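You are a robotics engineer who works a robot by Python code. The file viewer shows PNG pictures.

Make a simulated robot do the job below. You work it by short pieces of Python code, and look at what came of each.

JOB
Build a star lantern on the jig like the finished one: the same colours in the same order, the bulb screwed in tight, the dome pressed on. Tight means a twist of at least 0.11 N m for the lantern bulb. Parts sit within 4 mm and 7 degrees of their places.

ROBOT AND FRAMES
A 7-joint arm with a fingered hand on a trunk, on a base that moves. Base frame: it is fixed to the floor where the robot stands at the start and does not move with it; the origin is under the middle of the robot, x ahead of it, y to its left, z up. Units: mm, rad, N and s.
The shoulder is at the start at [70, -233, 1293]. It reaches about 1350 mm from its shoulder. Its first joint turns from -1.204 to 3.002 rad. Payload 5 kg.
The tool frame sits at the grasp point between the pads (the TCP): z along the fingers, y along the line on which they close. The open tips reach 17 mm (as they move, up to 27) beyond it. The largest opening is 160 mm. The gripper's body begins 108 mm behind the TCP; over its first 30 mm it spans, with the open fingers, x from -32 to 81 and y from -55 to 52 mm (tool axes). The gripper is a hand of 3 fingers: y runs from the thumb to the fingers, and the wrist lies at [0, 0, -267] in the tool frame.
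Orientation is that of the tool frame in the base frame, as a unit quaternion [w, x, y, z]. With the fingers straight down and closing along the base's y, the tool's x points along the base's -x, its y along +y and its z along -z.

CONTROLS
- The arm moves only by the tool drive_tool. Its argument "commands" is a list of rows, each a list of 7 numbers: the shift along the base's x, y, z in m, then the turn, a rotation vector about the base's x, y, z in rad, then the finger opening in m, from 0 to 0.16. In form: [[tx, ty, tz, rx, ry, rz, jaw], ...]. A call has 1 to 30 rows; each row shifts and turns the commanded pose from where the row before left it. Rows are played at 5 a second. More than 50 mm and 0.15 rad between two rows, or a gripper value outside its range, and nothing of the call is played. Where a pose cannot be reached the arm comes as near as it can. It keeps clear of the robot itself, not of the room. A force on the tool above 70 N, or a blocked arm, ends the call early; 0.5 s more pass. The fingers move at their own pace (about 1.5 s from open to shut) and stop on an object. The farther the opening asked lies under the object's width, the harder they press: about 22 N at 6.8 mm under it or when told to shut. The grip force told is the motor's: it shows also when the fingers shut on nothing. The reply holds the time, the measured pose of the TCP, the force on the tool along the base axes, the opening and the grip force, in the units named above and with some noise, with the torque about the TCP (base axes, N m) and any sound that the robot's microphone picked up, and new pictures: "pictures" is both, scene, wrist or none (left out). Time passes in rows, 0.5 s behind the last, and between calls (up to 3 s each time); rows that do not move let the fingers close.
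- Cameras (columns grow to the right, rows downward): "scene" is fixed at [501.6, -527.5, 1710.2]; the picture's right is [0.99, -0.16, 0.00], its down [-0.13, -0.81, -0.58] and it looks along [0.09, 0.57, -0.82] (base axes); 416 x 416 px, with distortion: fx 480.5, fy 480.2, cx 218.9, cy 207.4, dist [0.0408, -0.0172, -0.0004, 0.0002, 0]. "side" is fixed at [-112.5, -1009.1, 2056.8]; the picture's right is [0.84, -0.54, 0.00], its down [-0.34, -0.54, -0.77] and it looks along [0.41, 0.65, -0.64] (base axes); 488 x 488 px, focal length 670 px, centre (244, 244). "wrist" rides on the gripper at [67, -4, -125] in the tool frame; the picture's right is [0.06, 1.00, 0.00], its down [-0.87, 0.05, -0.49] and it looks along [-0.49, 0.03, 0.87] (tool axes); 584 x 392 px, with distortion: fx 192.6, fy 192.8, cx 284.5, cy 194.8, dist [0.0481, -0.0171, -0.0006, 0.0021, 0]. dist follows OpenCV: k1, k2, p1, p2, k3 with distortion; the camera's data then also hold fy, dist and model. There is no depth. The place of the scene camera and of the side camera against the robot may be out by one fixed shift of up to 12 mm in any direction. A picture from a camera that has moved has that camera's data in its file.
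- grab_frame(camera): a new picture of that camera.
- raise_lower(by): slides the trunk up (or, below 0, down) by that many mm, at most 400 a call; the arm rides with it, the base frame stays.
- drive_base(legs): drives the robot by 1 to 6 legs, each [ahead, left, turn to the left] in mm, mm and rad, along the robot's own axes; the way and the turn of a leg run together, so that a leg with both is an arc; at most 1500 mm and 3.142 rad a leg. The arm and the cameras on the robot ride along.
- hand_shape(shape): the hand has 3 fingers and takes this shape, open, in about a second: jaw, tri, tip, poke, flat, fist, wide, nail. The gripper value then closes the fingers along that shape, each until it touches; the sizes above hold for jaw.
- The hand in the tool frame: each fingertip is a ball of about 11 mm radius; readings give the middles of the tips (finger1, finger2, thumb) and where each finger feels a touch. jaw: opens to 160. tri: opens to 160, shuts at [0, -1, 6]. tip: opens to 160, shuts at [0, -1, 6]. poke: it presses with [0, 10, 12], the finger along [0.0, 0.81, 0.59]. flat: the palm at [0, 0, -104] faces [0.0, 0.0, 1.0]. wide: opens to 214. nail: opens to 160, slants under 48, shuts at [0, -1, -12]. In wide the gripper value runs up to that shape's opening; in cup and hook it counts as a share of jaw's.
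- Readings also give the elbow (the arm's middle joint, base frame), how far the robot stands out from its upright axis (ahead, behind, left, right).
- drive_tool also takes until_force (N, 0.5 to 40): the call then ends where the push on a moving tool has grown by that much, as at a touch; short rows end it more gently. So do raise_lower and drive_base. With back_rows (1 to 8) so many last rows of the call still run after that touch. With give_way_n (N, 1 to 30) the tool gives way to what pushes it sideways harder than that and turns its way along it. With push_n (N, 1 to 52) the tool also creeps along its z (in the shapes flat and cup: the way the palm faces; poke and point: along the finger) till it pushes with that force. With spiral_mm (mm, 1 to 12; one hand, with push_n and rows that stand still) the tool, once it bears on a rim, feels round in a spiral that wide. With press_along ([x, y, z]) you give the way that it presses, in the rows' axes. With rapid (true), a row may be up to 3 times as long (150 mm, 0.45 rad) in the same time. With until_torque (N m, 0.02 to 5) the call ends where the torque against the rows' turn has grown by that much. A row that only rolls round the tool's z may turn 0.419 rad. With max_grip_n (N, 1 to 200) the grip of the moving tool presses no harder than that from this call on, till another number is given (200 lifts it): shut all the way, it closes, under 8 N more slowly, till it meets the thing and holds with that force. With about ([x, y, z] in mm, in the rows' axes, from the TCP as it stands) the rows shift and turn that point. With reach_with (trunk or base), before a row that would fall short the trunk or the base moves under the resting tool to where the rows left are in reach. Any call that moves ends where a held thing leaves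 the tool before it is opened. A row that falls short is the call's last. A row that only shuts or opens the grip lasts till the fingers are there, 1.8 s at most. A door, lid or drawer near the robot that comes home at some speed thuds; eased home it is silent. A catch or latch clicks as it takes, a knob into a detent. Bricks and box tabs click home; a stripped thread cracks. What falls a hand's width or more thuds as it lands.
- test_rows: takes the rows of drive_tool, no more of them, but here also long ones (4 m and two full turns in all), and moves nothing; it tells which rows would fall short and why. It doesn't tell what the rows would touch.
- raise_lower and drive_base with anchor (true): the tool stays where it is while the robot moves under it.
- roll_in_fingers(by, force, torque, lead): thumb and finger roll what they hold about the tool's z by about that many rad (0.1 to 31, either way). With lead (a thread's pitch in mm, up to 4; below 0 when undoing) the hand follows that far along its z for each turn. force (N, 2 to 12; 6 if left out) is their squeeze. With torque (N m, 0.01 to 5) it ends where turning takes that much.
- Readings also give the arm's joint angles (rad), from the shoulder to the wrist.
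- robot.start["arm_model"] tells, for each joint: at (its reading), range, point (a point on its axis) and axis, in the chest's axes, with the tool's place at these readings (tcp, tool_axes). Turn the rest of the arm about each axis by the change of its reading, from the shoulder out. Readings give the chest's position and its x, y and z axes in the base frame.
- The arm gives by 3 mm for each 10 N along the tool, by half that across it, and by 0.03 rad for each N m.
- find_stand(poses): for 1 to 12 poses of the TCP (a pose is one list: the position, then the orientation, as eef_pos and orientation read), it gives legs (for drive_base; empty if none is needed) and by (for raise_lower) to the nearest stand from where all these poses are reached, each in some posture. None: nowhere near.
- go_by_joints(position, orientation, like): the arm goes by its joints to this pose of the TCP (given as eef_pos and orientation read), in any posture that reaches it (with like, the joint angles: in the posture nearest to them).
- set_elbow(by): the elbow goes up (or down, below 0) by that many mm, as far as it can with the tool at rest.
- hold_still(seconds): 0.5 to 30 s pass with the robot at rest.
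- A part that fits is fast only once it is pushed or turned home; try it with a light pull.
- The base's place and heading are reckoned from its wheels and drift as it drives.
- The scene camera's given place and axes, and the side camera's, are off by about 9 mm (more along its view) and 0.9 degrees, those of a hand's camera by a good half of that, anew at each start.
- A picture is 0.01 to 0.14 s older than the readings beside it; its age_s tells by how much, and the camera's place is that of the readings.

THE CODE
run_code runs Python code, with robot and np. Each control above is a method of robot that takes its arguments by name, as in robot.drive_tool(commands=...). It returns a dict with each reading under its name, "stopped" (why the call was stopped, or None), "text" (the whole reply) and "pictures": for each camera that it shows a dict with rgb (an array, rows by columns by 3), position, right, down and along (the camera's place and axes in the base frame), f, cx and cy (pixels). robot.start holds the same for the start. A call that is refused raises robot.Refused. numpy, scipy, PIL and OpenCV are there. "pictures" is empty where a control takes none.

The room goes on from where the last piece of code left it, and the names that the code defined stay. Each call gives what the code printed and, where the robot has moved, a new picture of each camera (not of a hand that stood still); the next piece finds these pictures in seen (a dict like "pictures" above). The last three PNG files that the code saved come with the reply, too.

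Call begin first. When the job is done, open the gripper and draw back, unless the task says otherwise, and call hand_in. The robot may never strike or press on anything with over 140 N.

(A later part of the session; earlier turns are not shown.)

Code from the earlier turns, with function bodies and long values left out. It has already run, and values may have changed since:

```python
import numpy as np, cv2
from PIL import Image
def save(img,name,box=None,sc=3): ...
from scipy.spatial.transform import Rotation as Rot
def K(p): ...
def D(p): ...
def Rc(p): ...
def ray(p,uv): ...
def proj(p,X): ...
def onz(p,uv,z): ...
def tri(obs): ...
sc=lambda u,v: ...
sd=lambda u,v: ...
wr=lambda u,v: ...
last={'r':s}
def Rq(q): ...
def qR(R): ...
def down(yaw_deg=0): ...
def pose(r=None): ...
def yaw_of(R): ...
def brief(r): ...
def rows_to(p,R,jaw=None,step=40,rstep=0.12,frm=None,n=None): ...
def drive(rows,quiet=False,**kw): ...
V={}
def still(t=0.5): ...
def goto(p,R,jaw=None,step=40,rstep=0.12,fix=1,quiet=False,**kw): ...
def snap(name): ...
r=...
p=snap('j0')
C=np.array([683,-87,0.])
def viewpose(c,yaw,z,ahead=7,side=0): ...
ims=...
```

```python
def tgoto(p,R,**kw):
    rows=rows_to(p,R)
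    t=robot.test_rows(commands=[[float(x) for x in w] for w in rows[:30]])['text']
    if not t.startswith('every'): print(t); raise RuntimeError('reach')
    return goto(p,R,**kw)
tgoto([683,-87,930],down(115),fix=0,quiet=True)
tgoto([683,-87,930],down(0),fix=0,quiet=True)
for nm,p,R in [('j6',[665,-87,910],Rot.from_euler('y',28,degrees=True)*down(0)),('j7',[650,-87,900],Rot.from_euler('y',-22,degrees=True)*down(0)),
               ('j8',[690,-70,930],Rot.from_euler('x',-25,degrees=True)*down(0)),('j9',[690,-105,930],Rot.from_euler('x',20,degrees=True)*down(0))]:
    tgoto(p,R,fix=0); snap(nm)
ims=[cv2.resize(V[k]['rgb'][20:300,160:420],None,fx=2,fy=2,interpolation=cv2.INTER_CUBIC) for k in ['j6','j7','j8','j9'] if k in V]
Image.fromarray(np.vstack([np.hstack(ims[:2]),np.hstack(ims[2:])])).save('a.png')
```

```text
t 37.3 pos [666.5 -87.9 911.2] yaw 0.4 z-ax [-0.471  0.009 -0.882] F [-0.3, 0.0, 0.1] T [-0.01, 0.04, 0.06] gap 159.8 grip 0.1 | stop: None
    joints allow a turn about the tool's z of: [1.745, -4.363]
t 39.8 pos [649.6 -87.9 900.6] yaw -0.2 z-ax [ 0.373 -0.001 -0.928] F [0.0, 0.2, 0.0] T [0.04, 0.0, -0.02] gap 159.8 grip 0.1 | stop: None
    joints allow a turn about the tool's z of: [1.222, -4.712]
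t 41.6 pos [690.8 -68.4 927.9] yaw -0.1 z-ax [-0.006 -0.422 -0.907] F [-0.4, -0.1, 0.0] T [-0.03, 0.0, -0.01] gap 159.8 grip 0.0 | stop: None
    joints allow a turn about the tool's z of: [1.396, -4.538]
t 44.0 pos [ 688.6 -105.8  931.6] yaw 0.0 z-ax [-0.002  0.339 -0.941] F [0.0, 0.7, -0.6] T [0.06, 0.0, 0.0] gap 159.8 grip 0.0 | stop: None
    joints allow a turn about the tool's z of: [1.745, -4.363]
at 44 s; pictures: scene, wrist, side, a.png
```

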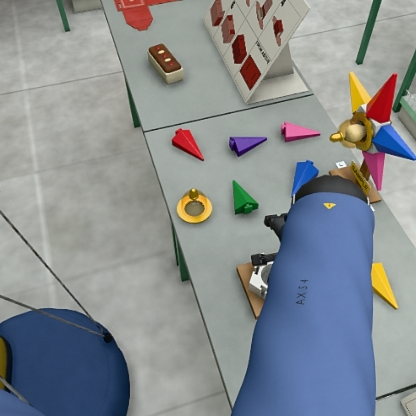

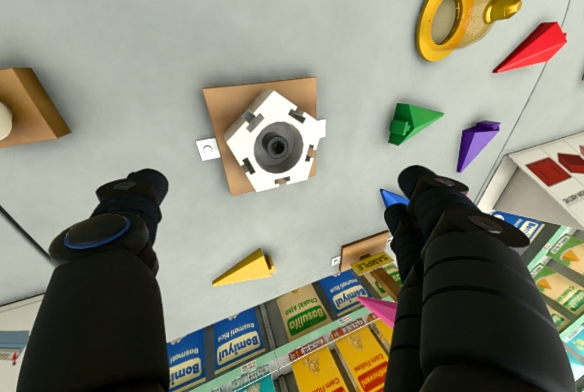

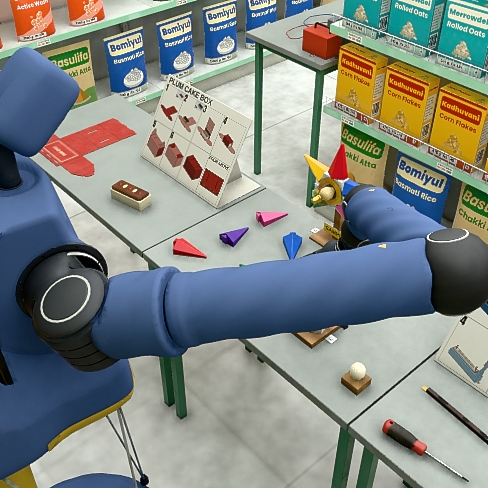

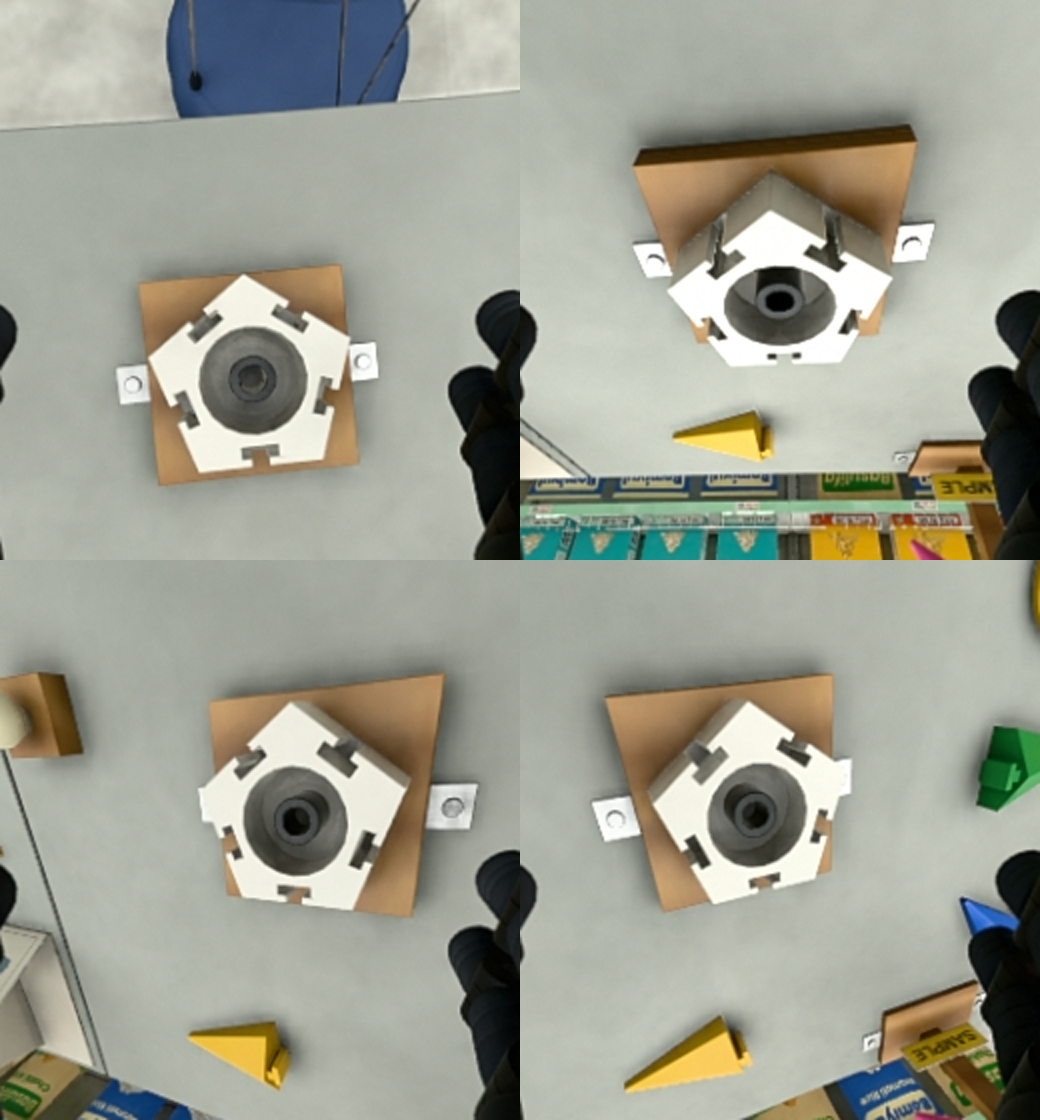

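```python
from scipy.optimize import least_squares
obs={'j0':([(251,181),(385,272),(335,407),(203,417),(138,298)],[(112,178),(394,149),(373,398),(164,412)],(0,0,0)),
'j1':([(762,72),(911,195),(848,354),(703,362),(629,214)],[(652,23),(953,126),(846,380),(628,328)],(520,0,0)),
'j2':([(1297,31),(1415,128),(1368,269),(1252,280),(1192,152)],[(1171,50),(1419,21),(1402,279),(1214,295)],(1040,0,0)),
'j3':([(262,657),(387,780),(316,912),(178,907),(122,767)],[(80,696),(362,602),(388,876),(179,926)],(0,520,0)),
'j4':([(785,641),(892,786),(807,909),(670,885),(627,731)],[(835,562),(913,843),(711,927),(577,716)],(520,520,0)),
'j5':([(1297,683),(1405,811),(1326,929),(1196,911),(1148,770)],[(1273,588),(1448,811),(1278,951),(1104,810)],(1040,520,0)),
'j6':([(245,274),(350,342),(320,460),(198,472),(148,358)],[(139,283),(341,265),(359,462),(160,485)],(0,0,20)),
'j7':([(771,210),(891,278),(842,361),(729,366),(669,292)],[(634,166),(917,141),(878,334),(698,343)],(520,0,20)),
'j8':([(293,702),(406,787),(353,909),(243,896),(203,791)],[(210,701),(444,674),(412,916),(228,895)],(0,560,20)),
'j9':([(749,701),(841,771),(819,879),(715,903),(653,800)],[(606,697),(832,674),(831,870),(663,911)],(520,560,20))}
# nominal mount from reported camera poses
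mt=[];mR=[]
for k,p in V.items():
    mt.append(p['tR'].inv().apply(p['position']-p['tp'])); mR.append((p['tR'].inv()*Rot.from_matrix(Rc(p).T)))
print(np.array(mt).mean(0),np.array(mt).std(0))
MT0=np.array(mt).mean(0); MR0=Rot.concatenate(mR).mean()
print([round(np.degrees((m*MR0.inv()).magnitude()),2) for m in mR])
def cal(p,c):
    # c: 3 shift (camera axes), 3 rot (camera axes)
    q=dict(p); R=Rot.from_matrix(Rc(p).T); q['position']=p['position']+R.apply(c[:3])
    M=(R*Rot.from_rotvec(c[3:6])).as_matrix(); q['right'],q['down'],q['along']=M.T; return q
def pent(h):
    cx,cy,z,R,a=h[:5]; an=a+np.radians(36+72*np.arange(5)); return np.c_[cx+R*np.cos(an),cy+R*np.sin(an),np.full(5,z)]
def board(b):
    cx,cy,z,w,l,a=b; P=np.array([[1,1],[-1,1],[-1,-1],[1,-1]])*[w,l]; c,s_=np.cos(a),np.sin(a)
    return np.c_[P@np.array([[c,s_],[-s_,c]])+[cx,cy],np.full(4,z)]
h0=[683,-87,830,55,0]; b0=[683,-87,795,60,60,0]
O=[]
for k,(a,b,(ox,oy,cy)) in obs.items():
    for kind,L,M in ((0,a,pent(h0)),(1,b,board(b0))):
        pr=proj(V[k],M)
        for u,v in L:
            uv=np.array([160+(u-ox)/2-.25,cy+(v-oy)/2-.25]); O.append((k,kind,np.argmin(np.linalg.norm(pr-uv,axis=1)),uv))
def res(x):
    M=(pent(x[6:11]),board(x[11:17])); cs={k:cal(V[k],x[:6]) for k in obs}
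    return np.concatenate([proj(cs[k],M[kind][i])[0]-uv for k,kind,i,uv in O]+[x[:3]/20,x[3:6]/0.05])
f=least_squares(res,np.r_[np.zeros(6),h0,b0],x_scale='jac')
print(f.x,np.sqrt(np.mean(f.fun**2)),np.degrees(f.x[[3,4,5,10,16]]))
print(np.sqrt(np.diag(np.linalg.inv(f.jac.T@f.jac)))*np.sqrt(np.mean(f.fun**2)))
for k in obs: 
    e=np.array([f.fun[2*i:2*i+2] for i,o in enumerate(O) if o[0]==k]); print(k,e.mean(0),e.std(0))
CAL=f.x[:6].copy(); HUB=f.x[6:11].copy(); BRD=f.x[11:].copy()
```

```text
[  66.411   -3.896 -124.41 ] [0.999 0.84  1.158]
[np.float64(0.05), np.float64(0.19), np.float64(0.19), np.float64(0.11), np.float64(0.07), np.float64(0.2), np.float64(0.12), np.float64(0.08), np.float64(0.1), np.float64(0.07), np.float64(0.06)]
[  1.738  -3.066   8.859   0.005  -0.001   0.006 681.02  -80.001 848.237  53.886   0.142 680.946 -80.062 815.526  59.512  59.54    0.142] 0.8493945710102807 [ 0.288 -0.069  0.372  8.158  8.159]
[0.568 0.558 0.616 0.003 0.003 0.003 0.114 0.111 0.47  0.235 0.004 0.142 0.141 0.537 0.246 0.253 0.003]
j0 [-0.125  0.595] [0.703 0.65 ]
j1 [0.088 0.566] [0.377 0.362]
j2 [-0.212  0.108] [0.45  0.252]
j3 [0.805 0.573] [0.405 0.227]
j4 [ 1.168 -0.806] [0.581 0.749]
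j5 [-1.757 -0.795] [0.807 0.401]
j6 [ 0.482 -0.028] [0.558 0.733]
j7 [ 0.248 -0.085] [0.566 0.225]
j8 [-0.271 -0.094] [0.553 0.361]
j9 [-0.478 -0.033] [1.17  0.631]
at 44 s; pictures: none, as the robot has not moved
```

```python
from scipy.ndimage import map_coordinates, gaussian_filter
for k,m in zip(V,mt): print(k,m)
def edge_find(img,uv,nrm,rng=2.5,sign=None,chan=None):
    # returns subpixel offsets along nrm and strength
    t=np.arange(-rng-1,rng+1.01,0.25)
    X=uv[:,None,0]+nrm[:,None,0]*t; Y=uv[:,None,1]+nrm[:,None,1]*t
    im=img.astype(float)
    if im.ndim==2: im=im[...,None]
    prof=np.stack([map_coordinates(im[...,c],[Y,X],order=3,mode='nearest') for c in range(im.shape[2])],-1)
    g=(prof[:,4:]-prof[:,:-4]); tt=t[2:-2]
    g=np.linalg.norm(g,axis=2) if sign is None else sign*g.sum(2)
    i=np.clip(g.argmax(1),1,len(tt)-2); r=np.arange(len(i))
    a,b,c=g[r,i-1],g[r,i],g[r,i+1]; den=a-2*b+c
    off=tt[i]+0.25*np.clip(np.where(abs(den)>1e-6,0.5*(a-c)/np.where(abs(den)>1e-6,den,1),0),-1,1)
    return off,b
def segs_hub(h):
    P=pent(h); S=[]
    for i in range(5):
        a,b=P[i],P[(i+1)%5]
        S+=[(a+(b-a)*.06,a+(b-a)*.36),(a+(b-a)*.64,a+(b-a)*.94)]
    return S
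def segs_board(b):
    P=board(b); S=[]
    for i in range(4):
        a,c=P[i],P[(i+1)%4]; S+=[(a+(c-a)*.03,a+(c-a)*.2),(a+(c-a)*.8,a+(c-a)*.97)]
    return S
def circ(cx,cy,z,r,n=24):
    an=np.linspace(0,2*np.pi,n,endpoint=False); return np.c_[cx+r*np.cos(an),cy+r*np.sin(an),np.full(n,z)],np.c_[-np.sin(an),np.cos(an),0*an]
def samp(S,n=6):
    X=[];T=[]
    for a,b in S:
        for t in np.linspace(0,1,n): X.append(a+(b-a)*t);T.append((b-a)/np.linalg.norm(b-a))
    return np.array(X),np.array(T)
def model_jig(x):
    h=x[:5]; b=np.r_[h[:2],x[5],x[6],x[6],h[4]]
    X1,T1=samp(segs_hub(h)); X2,T2=samp(segs_board(b)); X3,T3=circ(h[0],h[1],h[2],x[7])
    return np.vstack([X1,X2,X3]),np.vstack([T1,T2,T3])
def normals(p,X,T):
    u=proj(p,X); t=proj(p,X+T*0.5)-u; t/=np.linalg.norm(t,axis=1)[:,None]; return u,np.c_[t[:,1],-t[:,0]]
keys=list(obs)
def cam_k(k,c,d):
    q=cal(V[k],c); q['position']=q['position']+d[:3]
    M=(Rot.from_rotvec(d[3:6])*Rot.from_matrix(Rc(q).T)).as_matrix(); q['right'],q['down'],q['along']=M.T; return q
x=np.r_[CAL,HUB,BRD[2],59.5,27,np.zeros(6*len(keys))]
for it in range(4):
    X,T=model_jig(x[6:14]); M={}
    for j,k in enumerate(keys):
        q=cam_k(k,x[:6],x[14+6*j:20+6*j]); u,n=normals(q,X,T); off,st=edge_find(V[k]['rgb'],u,n,rng=3 if it<2 else 1.5)
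        M[k]=(u+n*off[:,None],n,st>25)
    def res(x):
        X,T=model_jig(x[6:14]); out=[]
        for j,k in enumerate(keys):
            m,n,ok=M[k]; out.append((((proj(cam_k(k,x[:6],x[14+6*j:20+6*j]),X)-m)*n).sum(1))[ok]/0.4)
        d=x[14:].reshape(-1,6)
        return np.concatenate(out+[x[:3]/6,x[3:6]/0.01,(d[:,:3]/0.5).ravel(),(d[:,3:]/0.003).ravel()])
    f=least_squares(res,x,x_scale='jac',loss='soft_l1'); x=f.x
print(x[:6],x[6:14],np.degrees(x[10]),np.median(abs(f.fun))*0.4)
print(x[14:].reshape(-1,6)*[1,1,1,57.3,57.3,57.3])
CAL=x[:6].copy(); JIG=x[6:14].copy(); JD={k:x[14+6*j:20+6*j] for j,k in enumerate(keys)}
```

```text
v1 [  64.546   -5.3   -122.771]
j0 [  67.      -4.15  -124.925]
j1 [  66.744   -3.75  -123.014]
j2 [  67.319   -4.434 -124.219]
j3 [  67.252   -3.819 -123.991]
j4 [  64.79    -4.705 -123.684]
j5 [  65.351   -1.913 -127.041]
j6 [  67.424   -3.595 -124.003]
j7 [  66.85    -3.778 -124.308]
j8 [  67.1     -4.272 -124.774]
j9 [  66.147   -3.137 -125.776]
[ 0.335 -2.826  9.254  0.006  0.008  0.003] [680.943 -80.188 848.729  54.031   0.149 817.053  59.312  27.409] 8.557895497213329 0.1148186059289737
[[ 0.449 -0.061 -0.471 -0.01  -0.007 -0.017]
 [ 0.243 -0.046  0.629 -0.023  0.061  0.038]
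 [ 0.223 -0.101  0.362  0.012  0.099 -0.009]
 [-0.181  0.218  0.284  0.038  0.229  0.016]
 [ 0.072 -1.342  1.452 -0.08  -0.124 -0.053]
 [-0.959  0.874 -1.534  0.094  0.016  0.045]
 [ 0.155 -0.061  0.812 -0.003 -0.007 -0.07 ]
 [-0.238  0.23  -0.498 -0.01  -0.296  0.047]
 [-0.12  -0.44  -0.198 -0.004  0.011  0.202]
 [-0.031  0.248 -1.546 -0.054  0.037 -0.168]]
at 44 s; pictures: none, as the robot has not moved
```

```python
MT0=np.array([67.,-4,-125])
def cam(p,c=None,d=None):
    c=CAL if c is None else c
    q=dict(p); R=p['tR']*MR0; pos=p['tp']+p['tR'].apply(MT0)+R.apply(c[:3]); R=R*Rot.from_rotvec(c[3:6])
    if d is not None: pos=pos+d[:3]; R=Rot.from_rotvec(d[3:6])*R
    q['position']=pos; q['right'],q['down'],q['along']=R.as_matrix().T; return q
cam_k=lambda k,c,d: cam(V[k],c,d)
x[14:]=0
for it in range(4):
    X,T=model_jig(x[6:14]); M={}
    for j,k in enumerate(keys):
        q=cam_k(k,x[:6],x[14+6*j:20+6*j]); u,n=normals(q,X,T); off,st=edge_find(V[k]['rgb'],u,n,rng=3 if it<2 else 1.5)
        M[k]=(u+n*off[:,None],n,st>25)
    f=least_squares(res,x,x_scale='jac',loss='soft_l1'); x=f.x
print(x[:6],x[6:14],np.degrees(x[10]),np.median(abs(f.fun))*0.4)
print(x[14:].reshape(-1,6)*[1,1,1,57.3,57.3,57.3])
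print(np.sqrt(np.diag(np.linalg.inv(f.jac.T@f.jac)))[:14])
CAL=x[:6].copy(); JIG=x[6:14].copy(); JD={k:x[14+6*j:20+6*j] for j,k in enumerate(keys)}
print('cam in tool',MT0+MR0.apply(CAL[:3]))
def ortho(p,c,z,ext=70,res_=0.15,ang=0):
    n=int(2*ext/res_); a=(np.arange(n)-n/2+.5)*res_
    U,W=np.meshgrid(a,-a); ca,sa=np.cos(ang),np.sin(ang)
    X=np.c_[(c[0]+ca*U-sa*W).ravel(),(c[1]+sa*U+ca*W).ravel(),np.full(n*n,z)]
    cc=(X-p['position'])@Rc(p).T; xn=cc[:,0]/cc[:,2]; yn=cc[:,1]/cc[:,2]; r2=xn**2+yn**2; k1,k2,p1,p2,k3=D(p)
    rad=1+k1*r2+k2*r2**2
    xd=xn*rad+2*p1*xn*yn+p2*(r2+2*xn**2); yd=yn*rad+p1*(r2+2*yn**2)+2*p2*xn*yn
    mx=(p['f']*xd+p['cx']).reshape(n,n).astype(np.float32); my=(p.get('fy',p['f'])*yd+p['cy']).reshape(n,n).astype(np.float32)
    return cv2.remap(p['rgb'],mx,my,cv2.INTER_CUBIC)
im=np.mean([ortho(cam(V[k],None,JD[k]),JIG[:2],JIG[2],60,0.1,JIG[4]) for k in ['j0','j1','j3','j4','j5','j2','j6']],0).astype(np.uint8)
Image.fromarray(im).save('a.png')
```

```text
[ 0.591 -3.141 11.108  0.006  0.009  0.001] [681.346 -79.901 847.532  53.993   0.151 815.89   59.273  27.39 ] 8.66537628360738 0.11269396307235685
[[ 0.397 -0.123 -0.047  0.026 -0.094  0.061]
 [ 0.283  0.435 -0.835  0.108  0.201  0.012]
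 [-0.05  -0.383  0.036 -0.054  0.2   -0.099]
 [ 0.117 -0.124 -0.173  0.005  0.115  0.013]
 [-0.554  0.283  0.567  0.118 -0.034  0.065]
 [ 0.011 -0.361  0.825 -0.046 -0.099  0.032]
 [ 0.029  0.08   0.687  0.018  0.058 -0.121]
 [-0.358  0.26  -0.713  0.041 -0.277  0.005]
 [-0.444 -0.257  0.11  -0.018  0.037  0.161]
 [ 0.446  0.194 -0.378 -0.022 -0.031 -0.181]]
[0.344 0.547 1.254 0.002 0.002 0.004 0.271 0.264 0.972 0.367 0.004 1.093 0.407 0.187]
cam in tool [  64.322   -3.246 -113.781]
at 44 s; pictures: a.png
```

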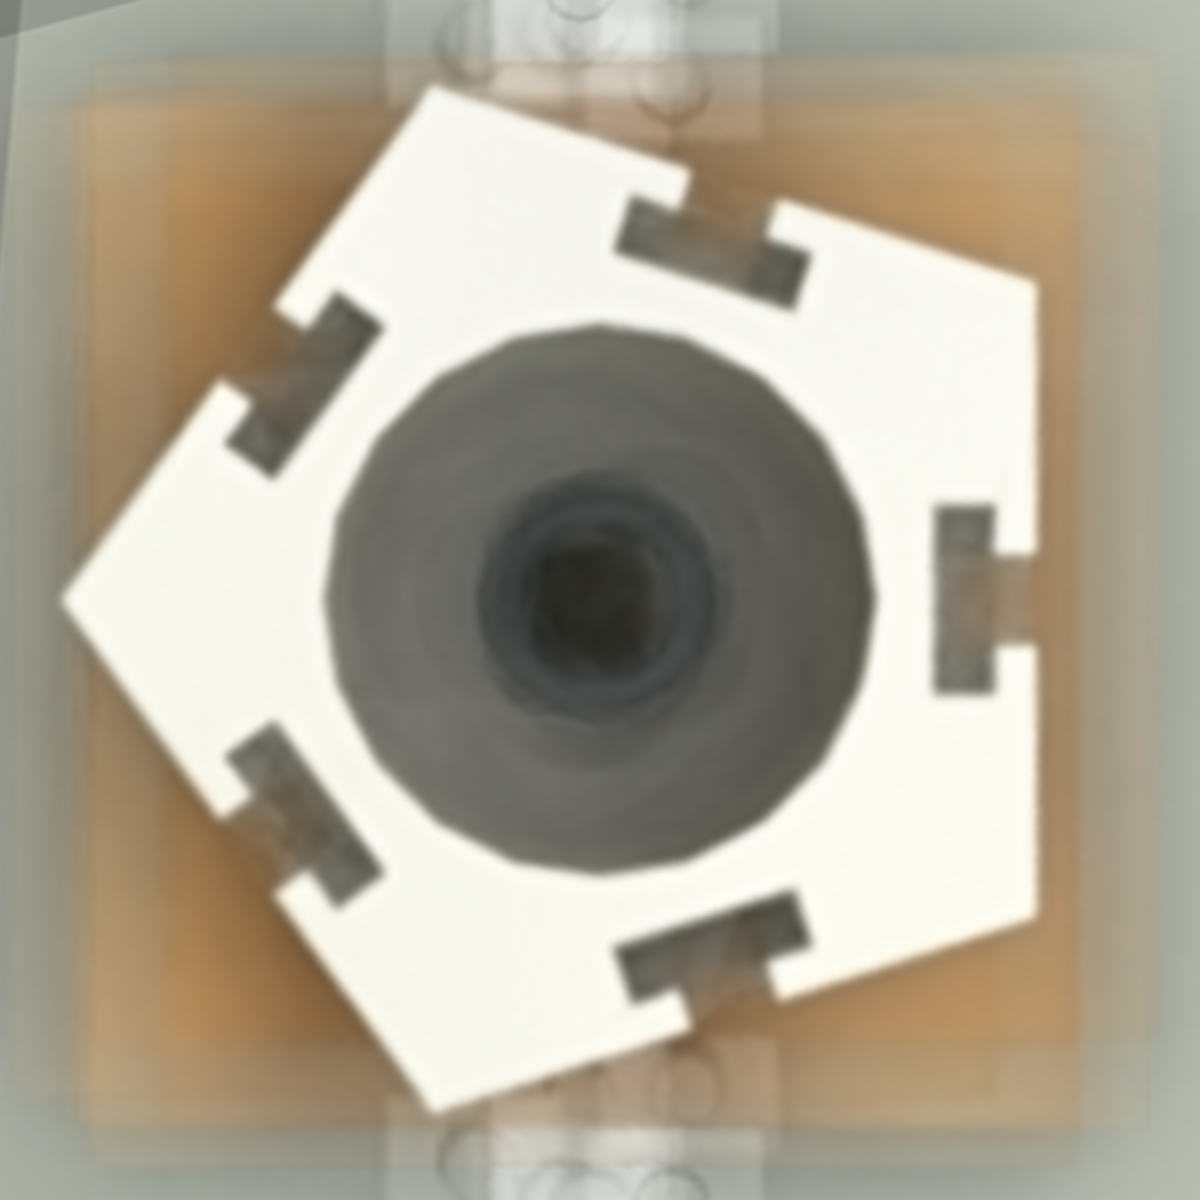

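```python
q=cam(V['v1'])
for nm,uv in dict(gtip=(796,420),gkey=(642,442),rtip=(940,330),rkey=(1168,243),btip=(684,565),bkey=(782,640),ptip=(886,682),pkey=(945,618),dome=(702,230),purtip=(935,561),purkey=(958,458)).items():
    print(nm,onz(q,np.array(uv)/2.5-.3,808))
tgoto([640,-20,950],down(0),fix=0,quiet=True)
G=np.array([650,155.])
for nm,yaw,z,ah in [('g0',0,890,10),('g1',90,880,-15),('g2',170,890,10)]:
    tgoto(viewpose(G,yaw,z+30,ah),down(yaw),fix=0,quiet=True) if nm=='g0' else None
    if nm=='g0': pass
    else: break
    snap(nm)
save(V['g0']['rgb'],'a.png',None,2.5)
```

```text
gtip [645.356 212.19  808.   ]
gkey [667.749 108.793 808.   ]
rtip [582.948 290.402 808.   ]
rkey [530.832 401.084 808.   ]
btip [771.987 141.568 808.   ]
bkey [848.673 230.171 808.   ]
ptip [895.021 332.462 808.   ]
pkey [813.933 363.315 808.   ]
dome [538.216 142.898 808.   ]
purtip [755.641 338.253 808.   ]
purkey [666.74  328.416 808.   ]
at 48 s; pictures: scene, wrist, side, a.png
```

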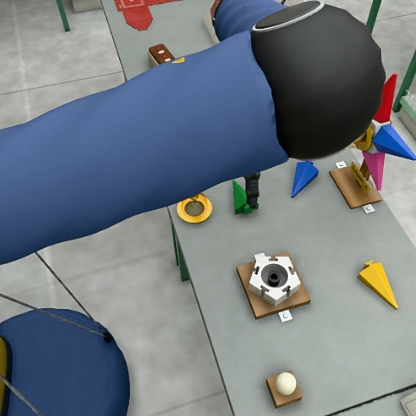

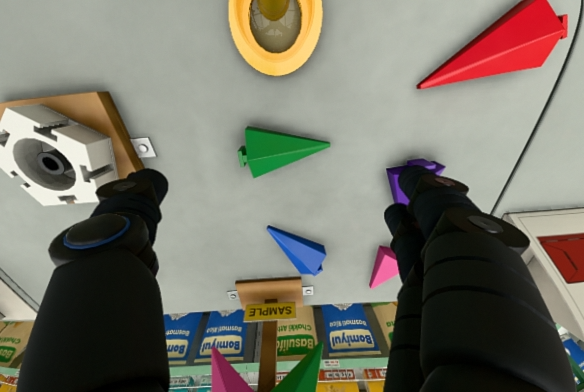

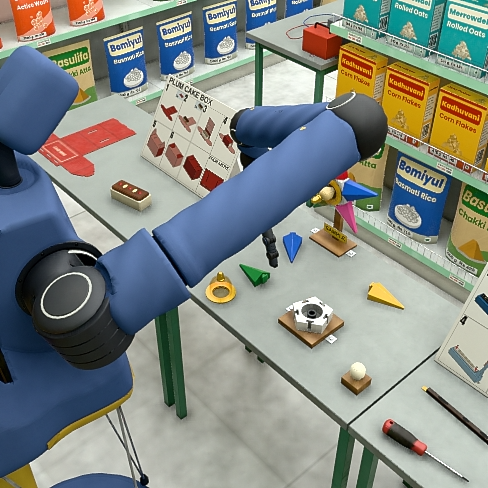

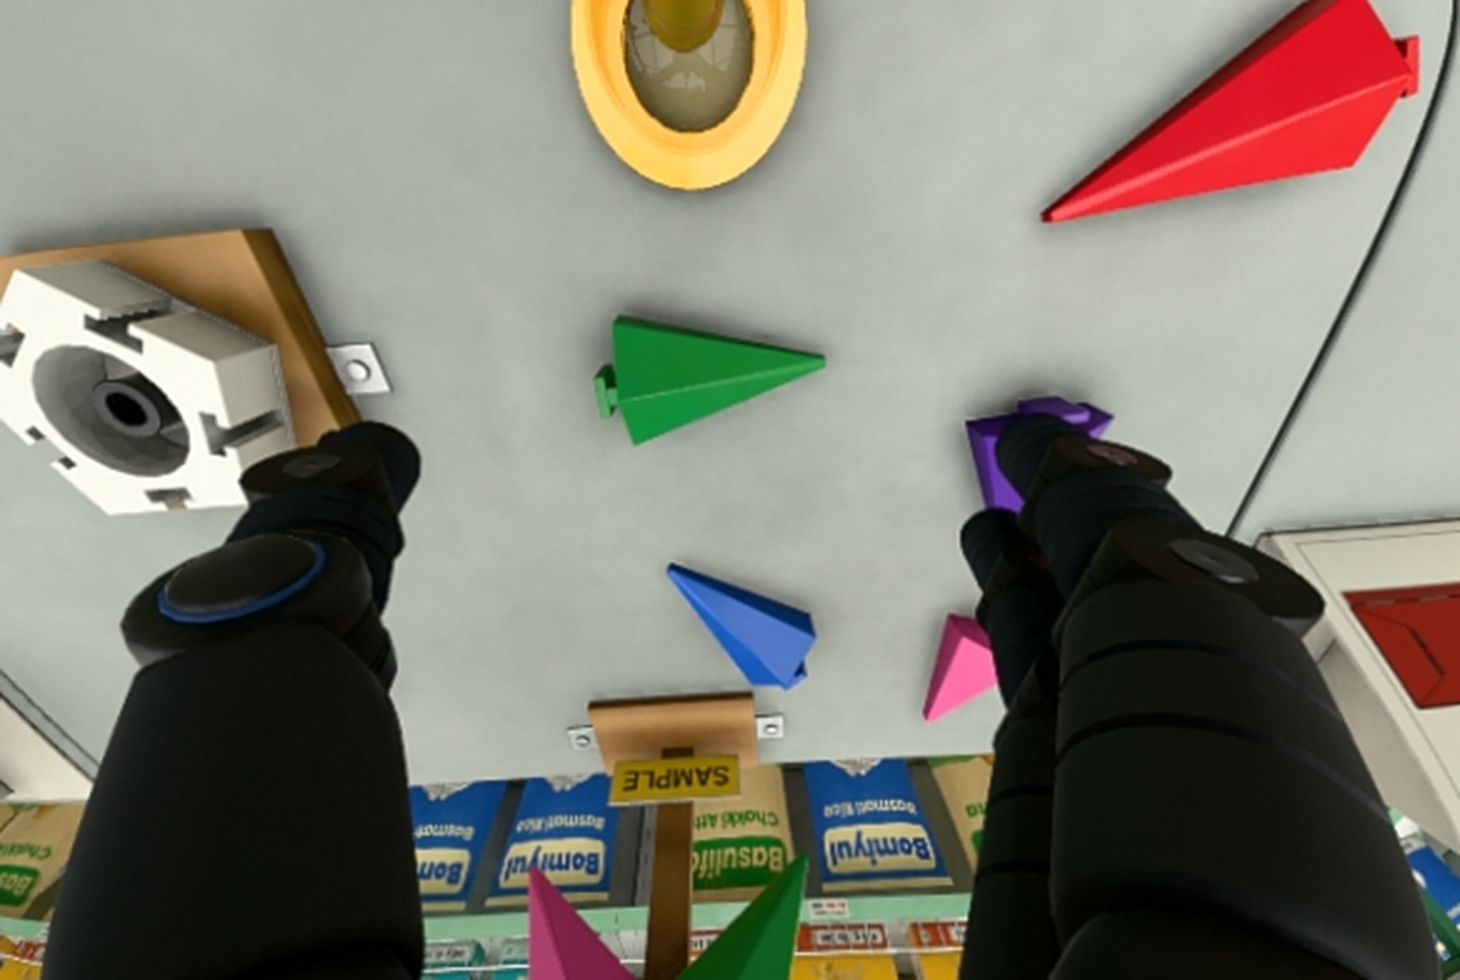

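```python
for nm,p,R in [('g1',[660,110,900],down(100)),('g2',[655,185,895],down(100)),('g3',[665,75,900],Rot.from_euler('z',100,degrees=True)*Rot.from_euler('y',-20,degrees=True)*down(0)),('g4',[650,140,900],down(175))]:
    tgoto(p,R,fix=0); snap(nm)
ims=[]
for k in ['g1','g2','g3','g4']:
    u=proj(cam(V[k]),[657,150,810])[0].astype(int); print(u)
    u=np.maximum(u,75); ims.append(cv2.resize(V[k]['rgb'][u[1]-75:u[1]+75,u[0]-75:u[0]+75],None,fx=5,fy=5,interpolation=cv2.INTER_CUBIC))
Image.fromarray(np.vstack([np.hstack(ims[:2]),np.hstack(ims[2:])])).save('a.png')
```

```text
t 51.5 pos [659.5 111.9 897.1] yaw 99.7 z-ax [-0.     0.003 -1.   ] F [-0.2, 0.3, 0.2] T [0.02, 0.01, 0.01] gap 159.8 grip 0.1 | stop: None
    joints allow a turn about the tool's z of: [3.142, -3.142]
t 53.0 pos [653.1 184.3 898.9] yaw 100.1 z-ax [ 0.003 -0.003 -1.   ] F [0.1, 0.1, -0.6] T [-0.01, -0.03, 0.0] gap 159.8 grip 0.0 | stop: None
    joints allow a turn about the tool's z of: [3.142, -3.316]
t 54.6 pos [664.8  72.8 899.5] yaw 99.9 z-ax [-0.056  0.335 -0.941] F [-0.6, 1.0, 0.5] T [0.03, 0.01, 0.0] gap 159.8 grip 0.1 | stop: None
    joints allow a turn about the tool's z of: [3.316, -2.967]
t 58.0 pos [652.2 140.9 898.2] yaw 175.4 z-ax [ 0.006 -0.004 -1.   ] F [-0.2, 0.3, -0.5] T [0.05, 0.03, 0.04] gap 159.8 grip 0.1 | stop: None
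    joints allow a turn about the tool's z of: [4.363, -1.92]
[277 187]
[288 121]
[275 181]
[272 151]
at 58 s; pictures: scene, wrist, side, a.png
```

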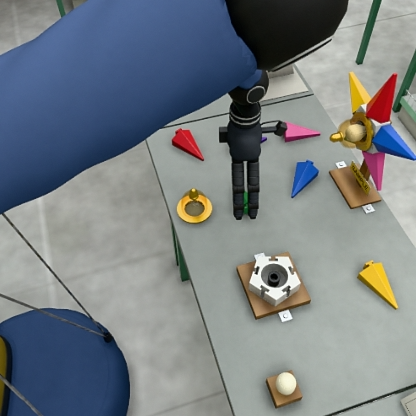

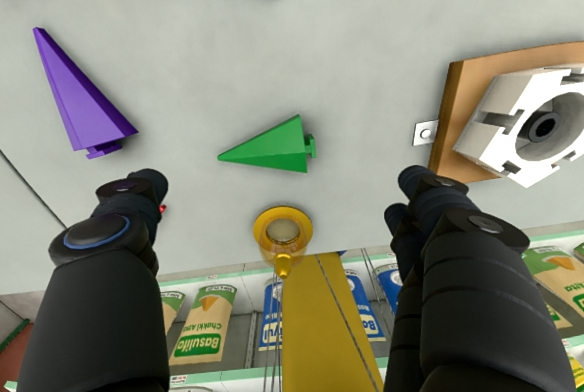

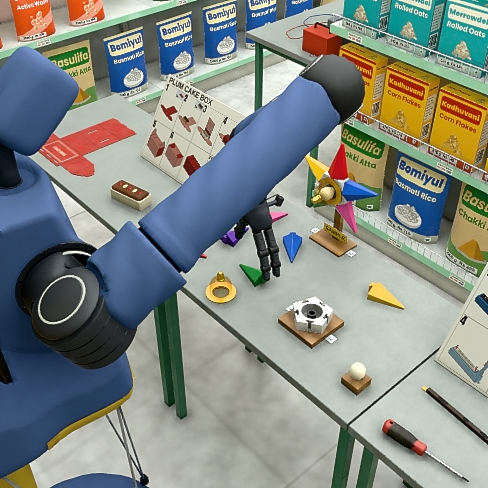

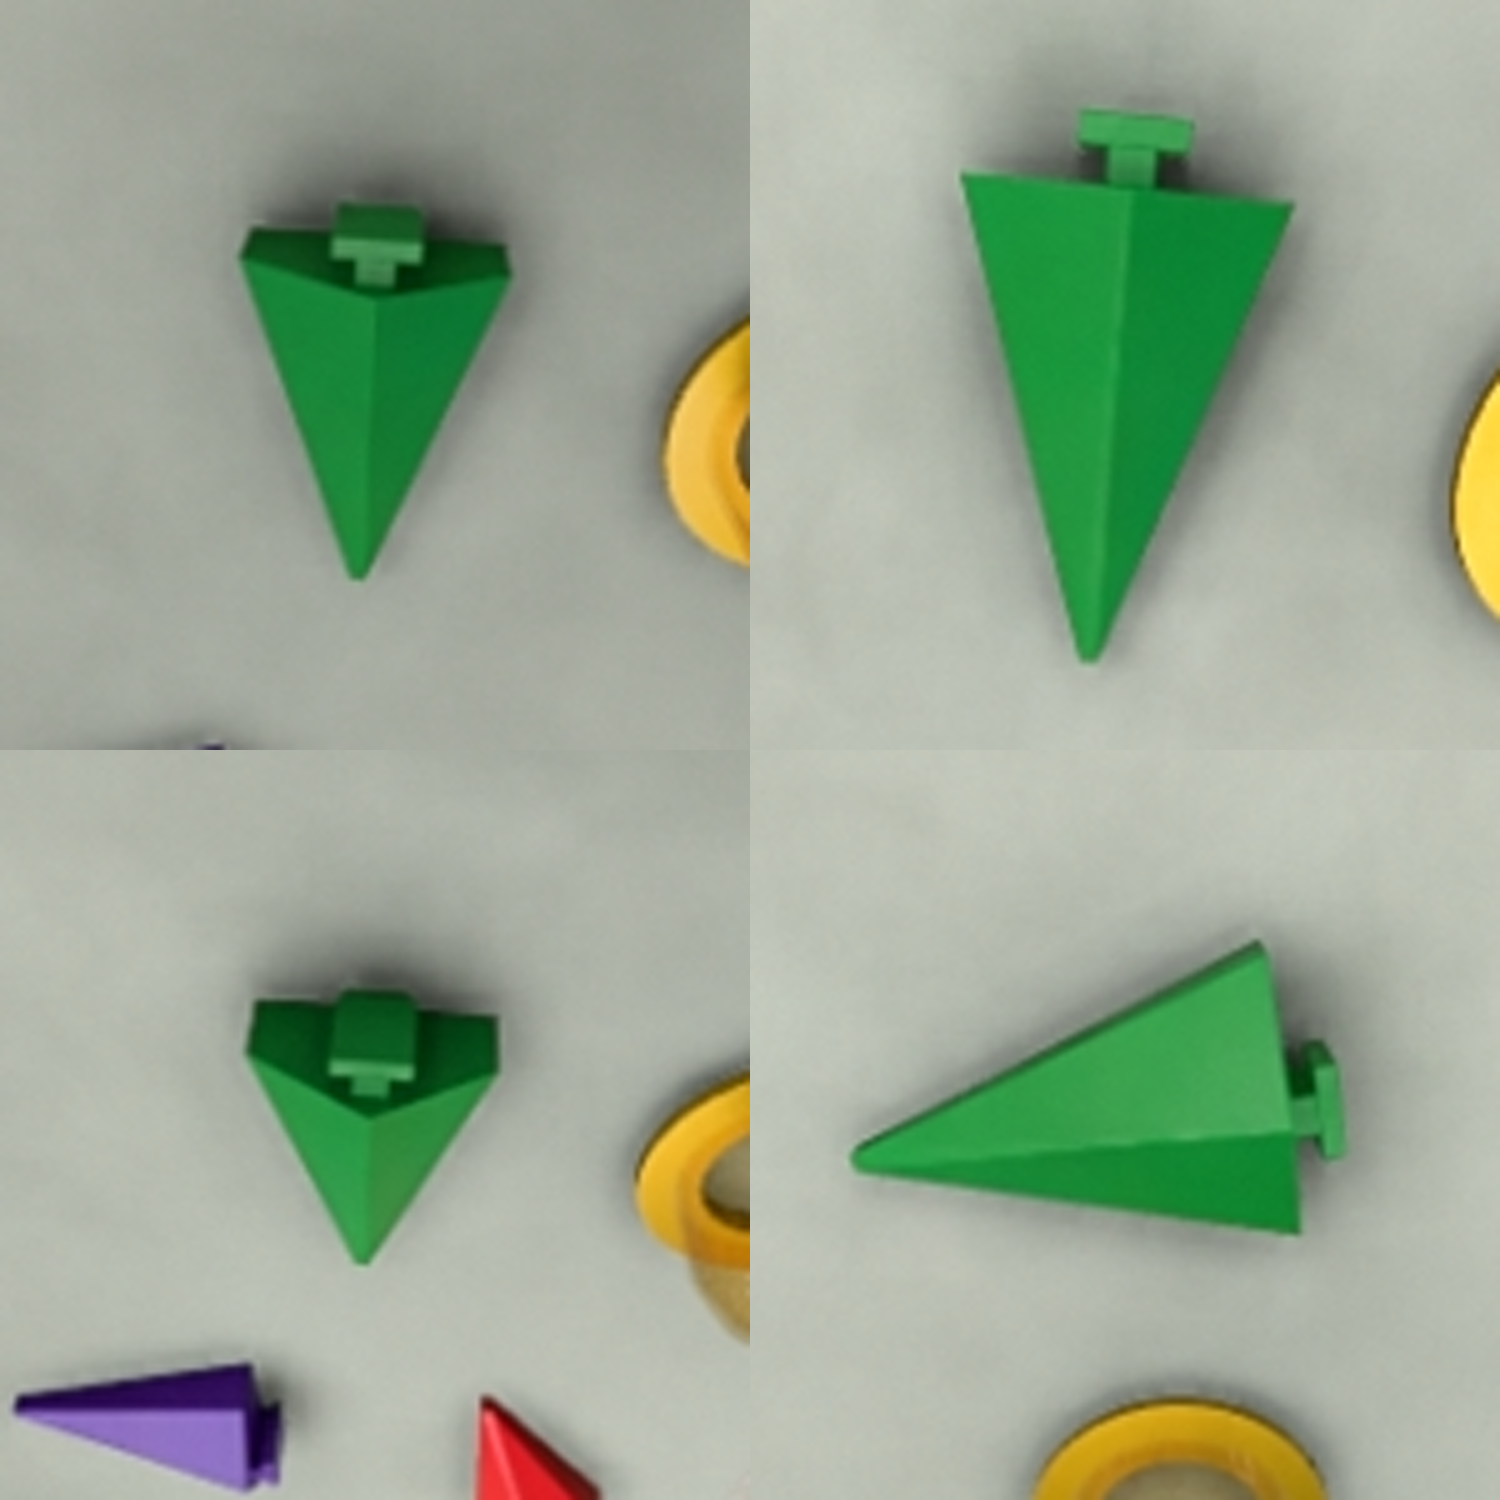

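```python
org=dict(g1=(202,112),g2=(213,46),g3=(200,106),g4=(197,76))
F={'eaveA':dict(g1=(241,261),g2=(211,175),g3=(246,304),g4=(516,205)),
'eaveB':dict(g1=(512,276),g2=(545,204),g3=(500,324),g4=(551,485)),
'botA':dict(g1=(252,228),g3=(255,251),g4=(507,190)),'botB':dict(g1=(506,244),g3=(498,267)),
'ridge':dict(g1=(377,298),g2=(383,189),g3=(371,368),g4=(541,381)),
'tip':dict(g1=(358,579),g2=(339,661),g3=(362,515),g4=(102,411)),
'kbA':dict(g1=(332,237),g2=(331,109),g3=(330,310),g4=(586,314)),
'kbB':dict(g1=(424,242),g2=(444,120),g3=(413,316),g4=(596,407)),
'kfA':dict(g1=(332,257),g2=(329,143),g3=(329,325),g4=(564,315)),
'kfB':dict(g1=(422,263),g2=(440,153),g3=(412,331),g4=(572,410)),
'nA':dict(g1=(356,284),g2=(357,185),g3=(351,343)),'nB':dict(g1=(394,287),g2=(404,189),g3=(389,346)),
'kbotA':dict(g1=(343,203),g3=(348,240),g4=(570,290)),'kbotB':dict(g1=(415,207),g3=(406,243))}
PT={}
for n_,d in F.items():
    PT[n_],e=tri([(cam(V[k]),np.array(org[k])+np.array(uv)/5-.4) for k,uv in d.items()]); print(n_,PT[n_],e)
o=(PT['eaveA']+PT['eaveB'])/2; ax=PT['tip']-o; a=np.arctan2(ax[1],ax[0]); print(o,np.degrees(a))
for n_ in PT: print(n_,Rot.from_euler('z',-a).apply(PT[n_]-[o[0],o[1],803]))
```

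```text
eaveA [692.303 123.496 820.991] [1.0, 1.2, 0.5, 0.9]
eaveB [636.54  114.383 821.125] [0.8, 0.8, 0.2, 0.6]
botA [692.542 122.95  802.327] [0.8, 0.6, 0.2]
botB [636.021 113.767 801.983] [0.5, 0.5]
ridge [664.104 119.02  837.658] [1.0, 1.0, 0.3, 0.4]
tip [650.168 211.471 806.798] [1.0, 0.6, 0.5, 0.4]
kbA [674.678 110.724 831.737] [0.8, 0.8, 0.3, 0.6]
kbB [657.318 107.811 831.902] [0.9, 0.9, 0.5, 0.6]
kfA [674.166 114.88  831.509] [1.0, 0.9, 0.4, 0.9]
kfB [656.646 112.187 831.55 ] [0.9, 0.8, 0.4, 0.4]
nA [668.398 119.887 830.312] [1.0, 0.4, 0.6]
nB [660.674 118.627 830.481] [0.8, 0.7, 0.1]
kbotA [673.413 110.405 808.012] [0.6, 0.5, 0.9]
kbotB [658.841 108.805 806.631] [1.1, 1.1]
[664.421 118.939 821.058] 98.7571133534425
eaveA [  0.259 -28.25   17.991]
eaveB [-0.259 28.25  18.125]
botA [ -0.317 -28.404  -0.673]
botB [-0.788 28.857 -1.017]
ridge [ 0.128  0.301 34.658]
tip [93.624  0.     3.798]
kbA [-9.681 -8.886 28.737]
kbB [-9.917  8.715 28.902]
kfA [-5.495 -9.013 28.509]
kfB [-5.49   8.713 28.55 ]
nA [ 0.331 -4.074 27.312]
nB [ 0.261  3.751 27.481]
kbotA [-9.804 -7.587  5.012]
kbotB [-9.166  7.058  3.631]
at 58 s; pictures: none, as the robot has not moved
```

```python
tgoto([620,140,980],down(90),fix=0,quiet=True)
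tgoto([620,140,980],down(0),fix=0,quiet=True)
Rv=Rot.from_euler('y',-25,degrees=True)*down(0)
for nm,p,R in [('s0',[690,140,1020],Rv),('s1',[700,20,1020],Rot.from_euler('z',30,degrees=True)*Rv),('s2',[690,280,1020],Rot.from_euler('z',-25,degrees=True)*Rv)]:
    tgoto(p,R,fix=0); snap(nm); print(last['r']['joint angles'],last['r']['elbow'])
for k,f_ in zip(['s0','s1','s2'],'abc'): save(V[k]['rgb'],f_+'.png',(130,60,440,392),4)
```

```text
t 66.3 pos [ 689.1  137.5 1018.5] yaw 0.1 z-ax [ 0.427  0.002 -0.904] F [-0.2, -0.4, -0.3] T [0.01, -0.01, 0.01] gap 159.8 grip 0.1 | stop: None
    joints allow a turn about the tool's z of: [1.047, -5.061]
[2.058, 0.066, -1.963, 2.007, -1.196, -0.124, 1.908] [573.1, -233.4, 1545.8]
t 68.3 pos [ 701.4   22.1 1018.9] yaw 30.2 z-ax [ 0.363  0.216 -0.907] F [-1.0, 0.0, -0.1] T [0.0, 0.01, -0.03] gap 159.8 grip 0.0 | stop: None
    joints allow a turn about the tool's z of: [1.92, -4.189]
[2.047, 0.438, -2.025, 2.161, -0.96, -0.176, 1.155] [537.6, -441.2, 1521.1]
t 71.5 pos [ 687.9  283.3 1022. ] yaw -24.5 z-ax [ 0.38  -0.183 -0.907] F [0.1, 0.7, 0.0] T [0.01, -0.01, 0.0] gap 159.8 grip 0.0 | stop: None
    joints allow a turn about the tool's z of: [0.698, -1.047]
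[2.11, -0.307, -1.995, 1.621, -1.276, 0.171, 2.295] [530.1, -33.5, 1551.0]
at 72 s; pictures: scene, wrist, side, a.png, b.png, c.png
```

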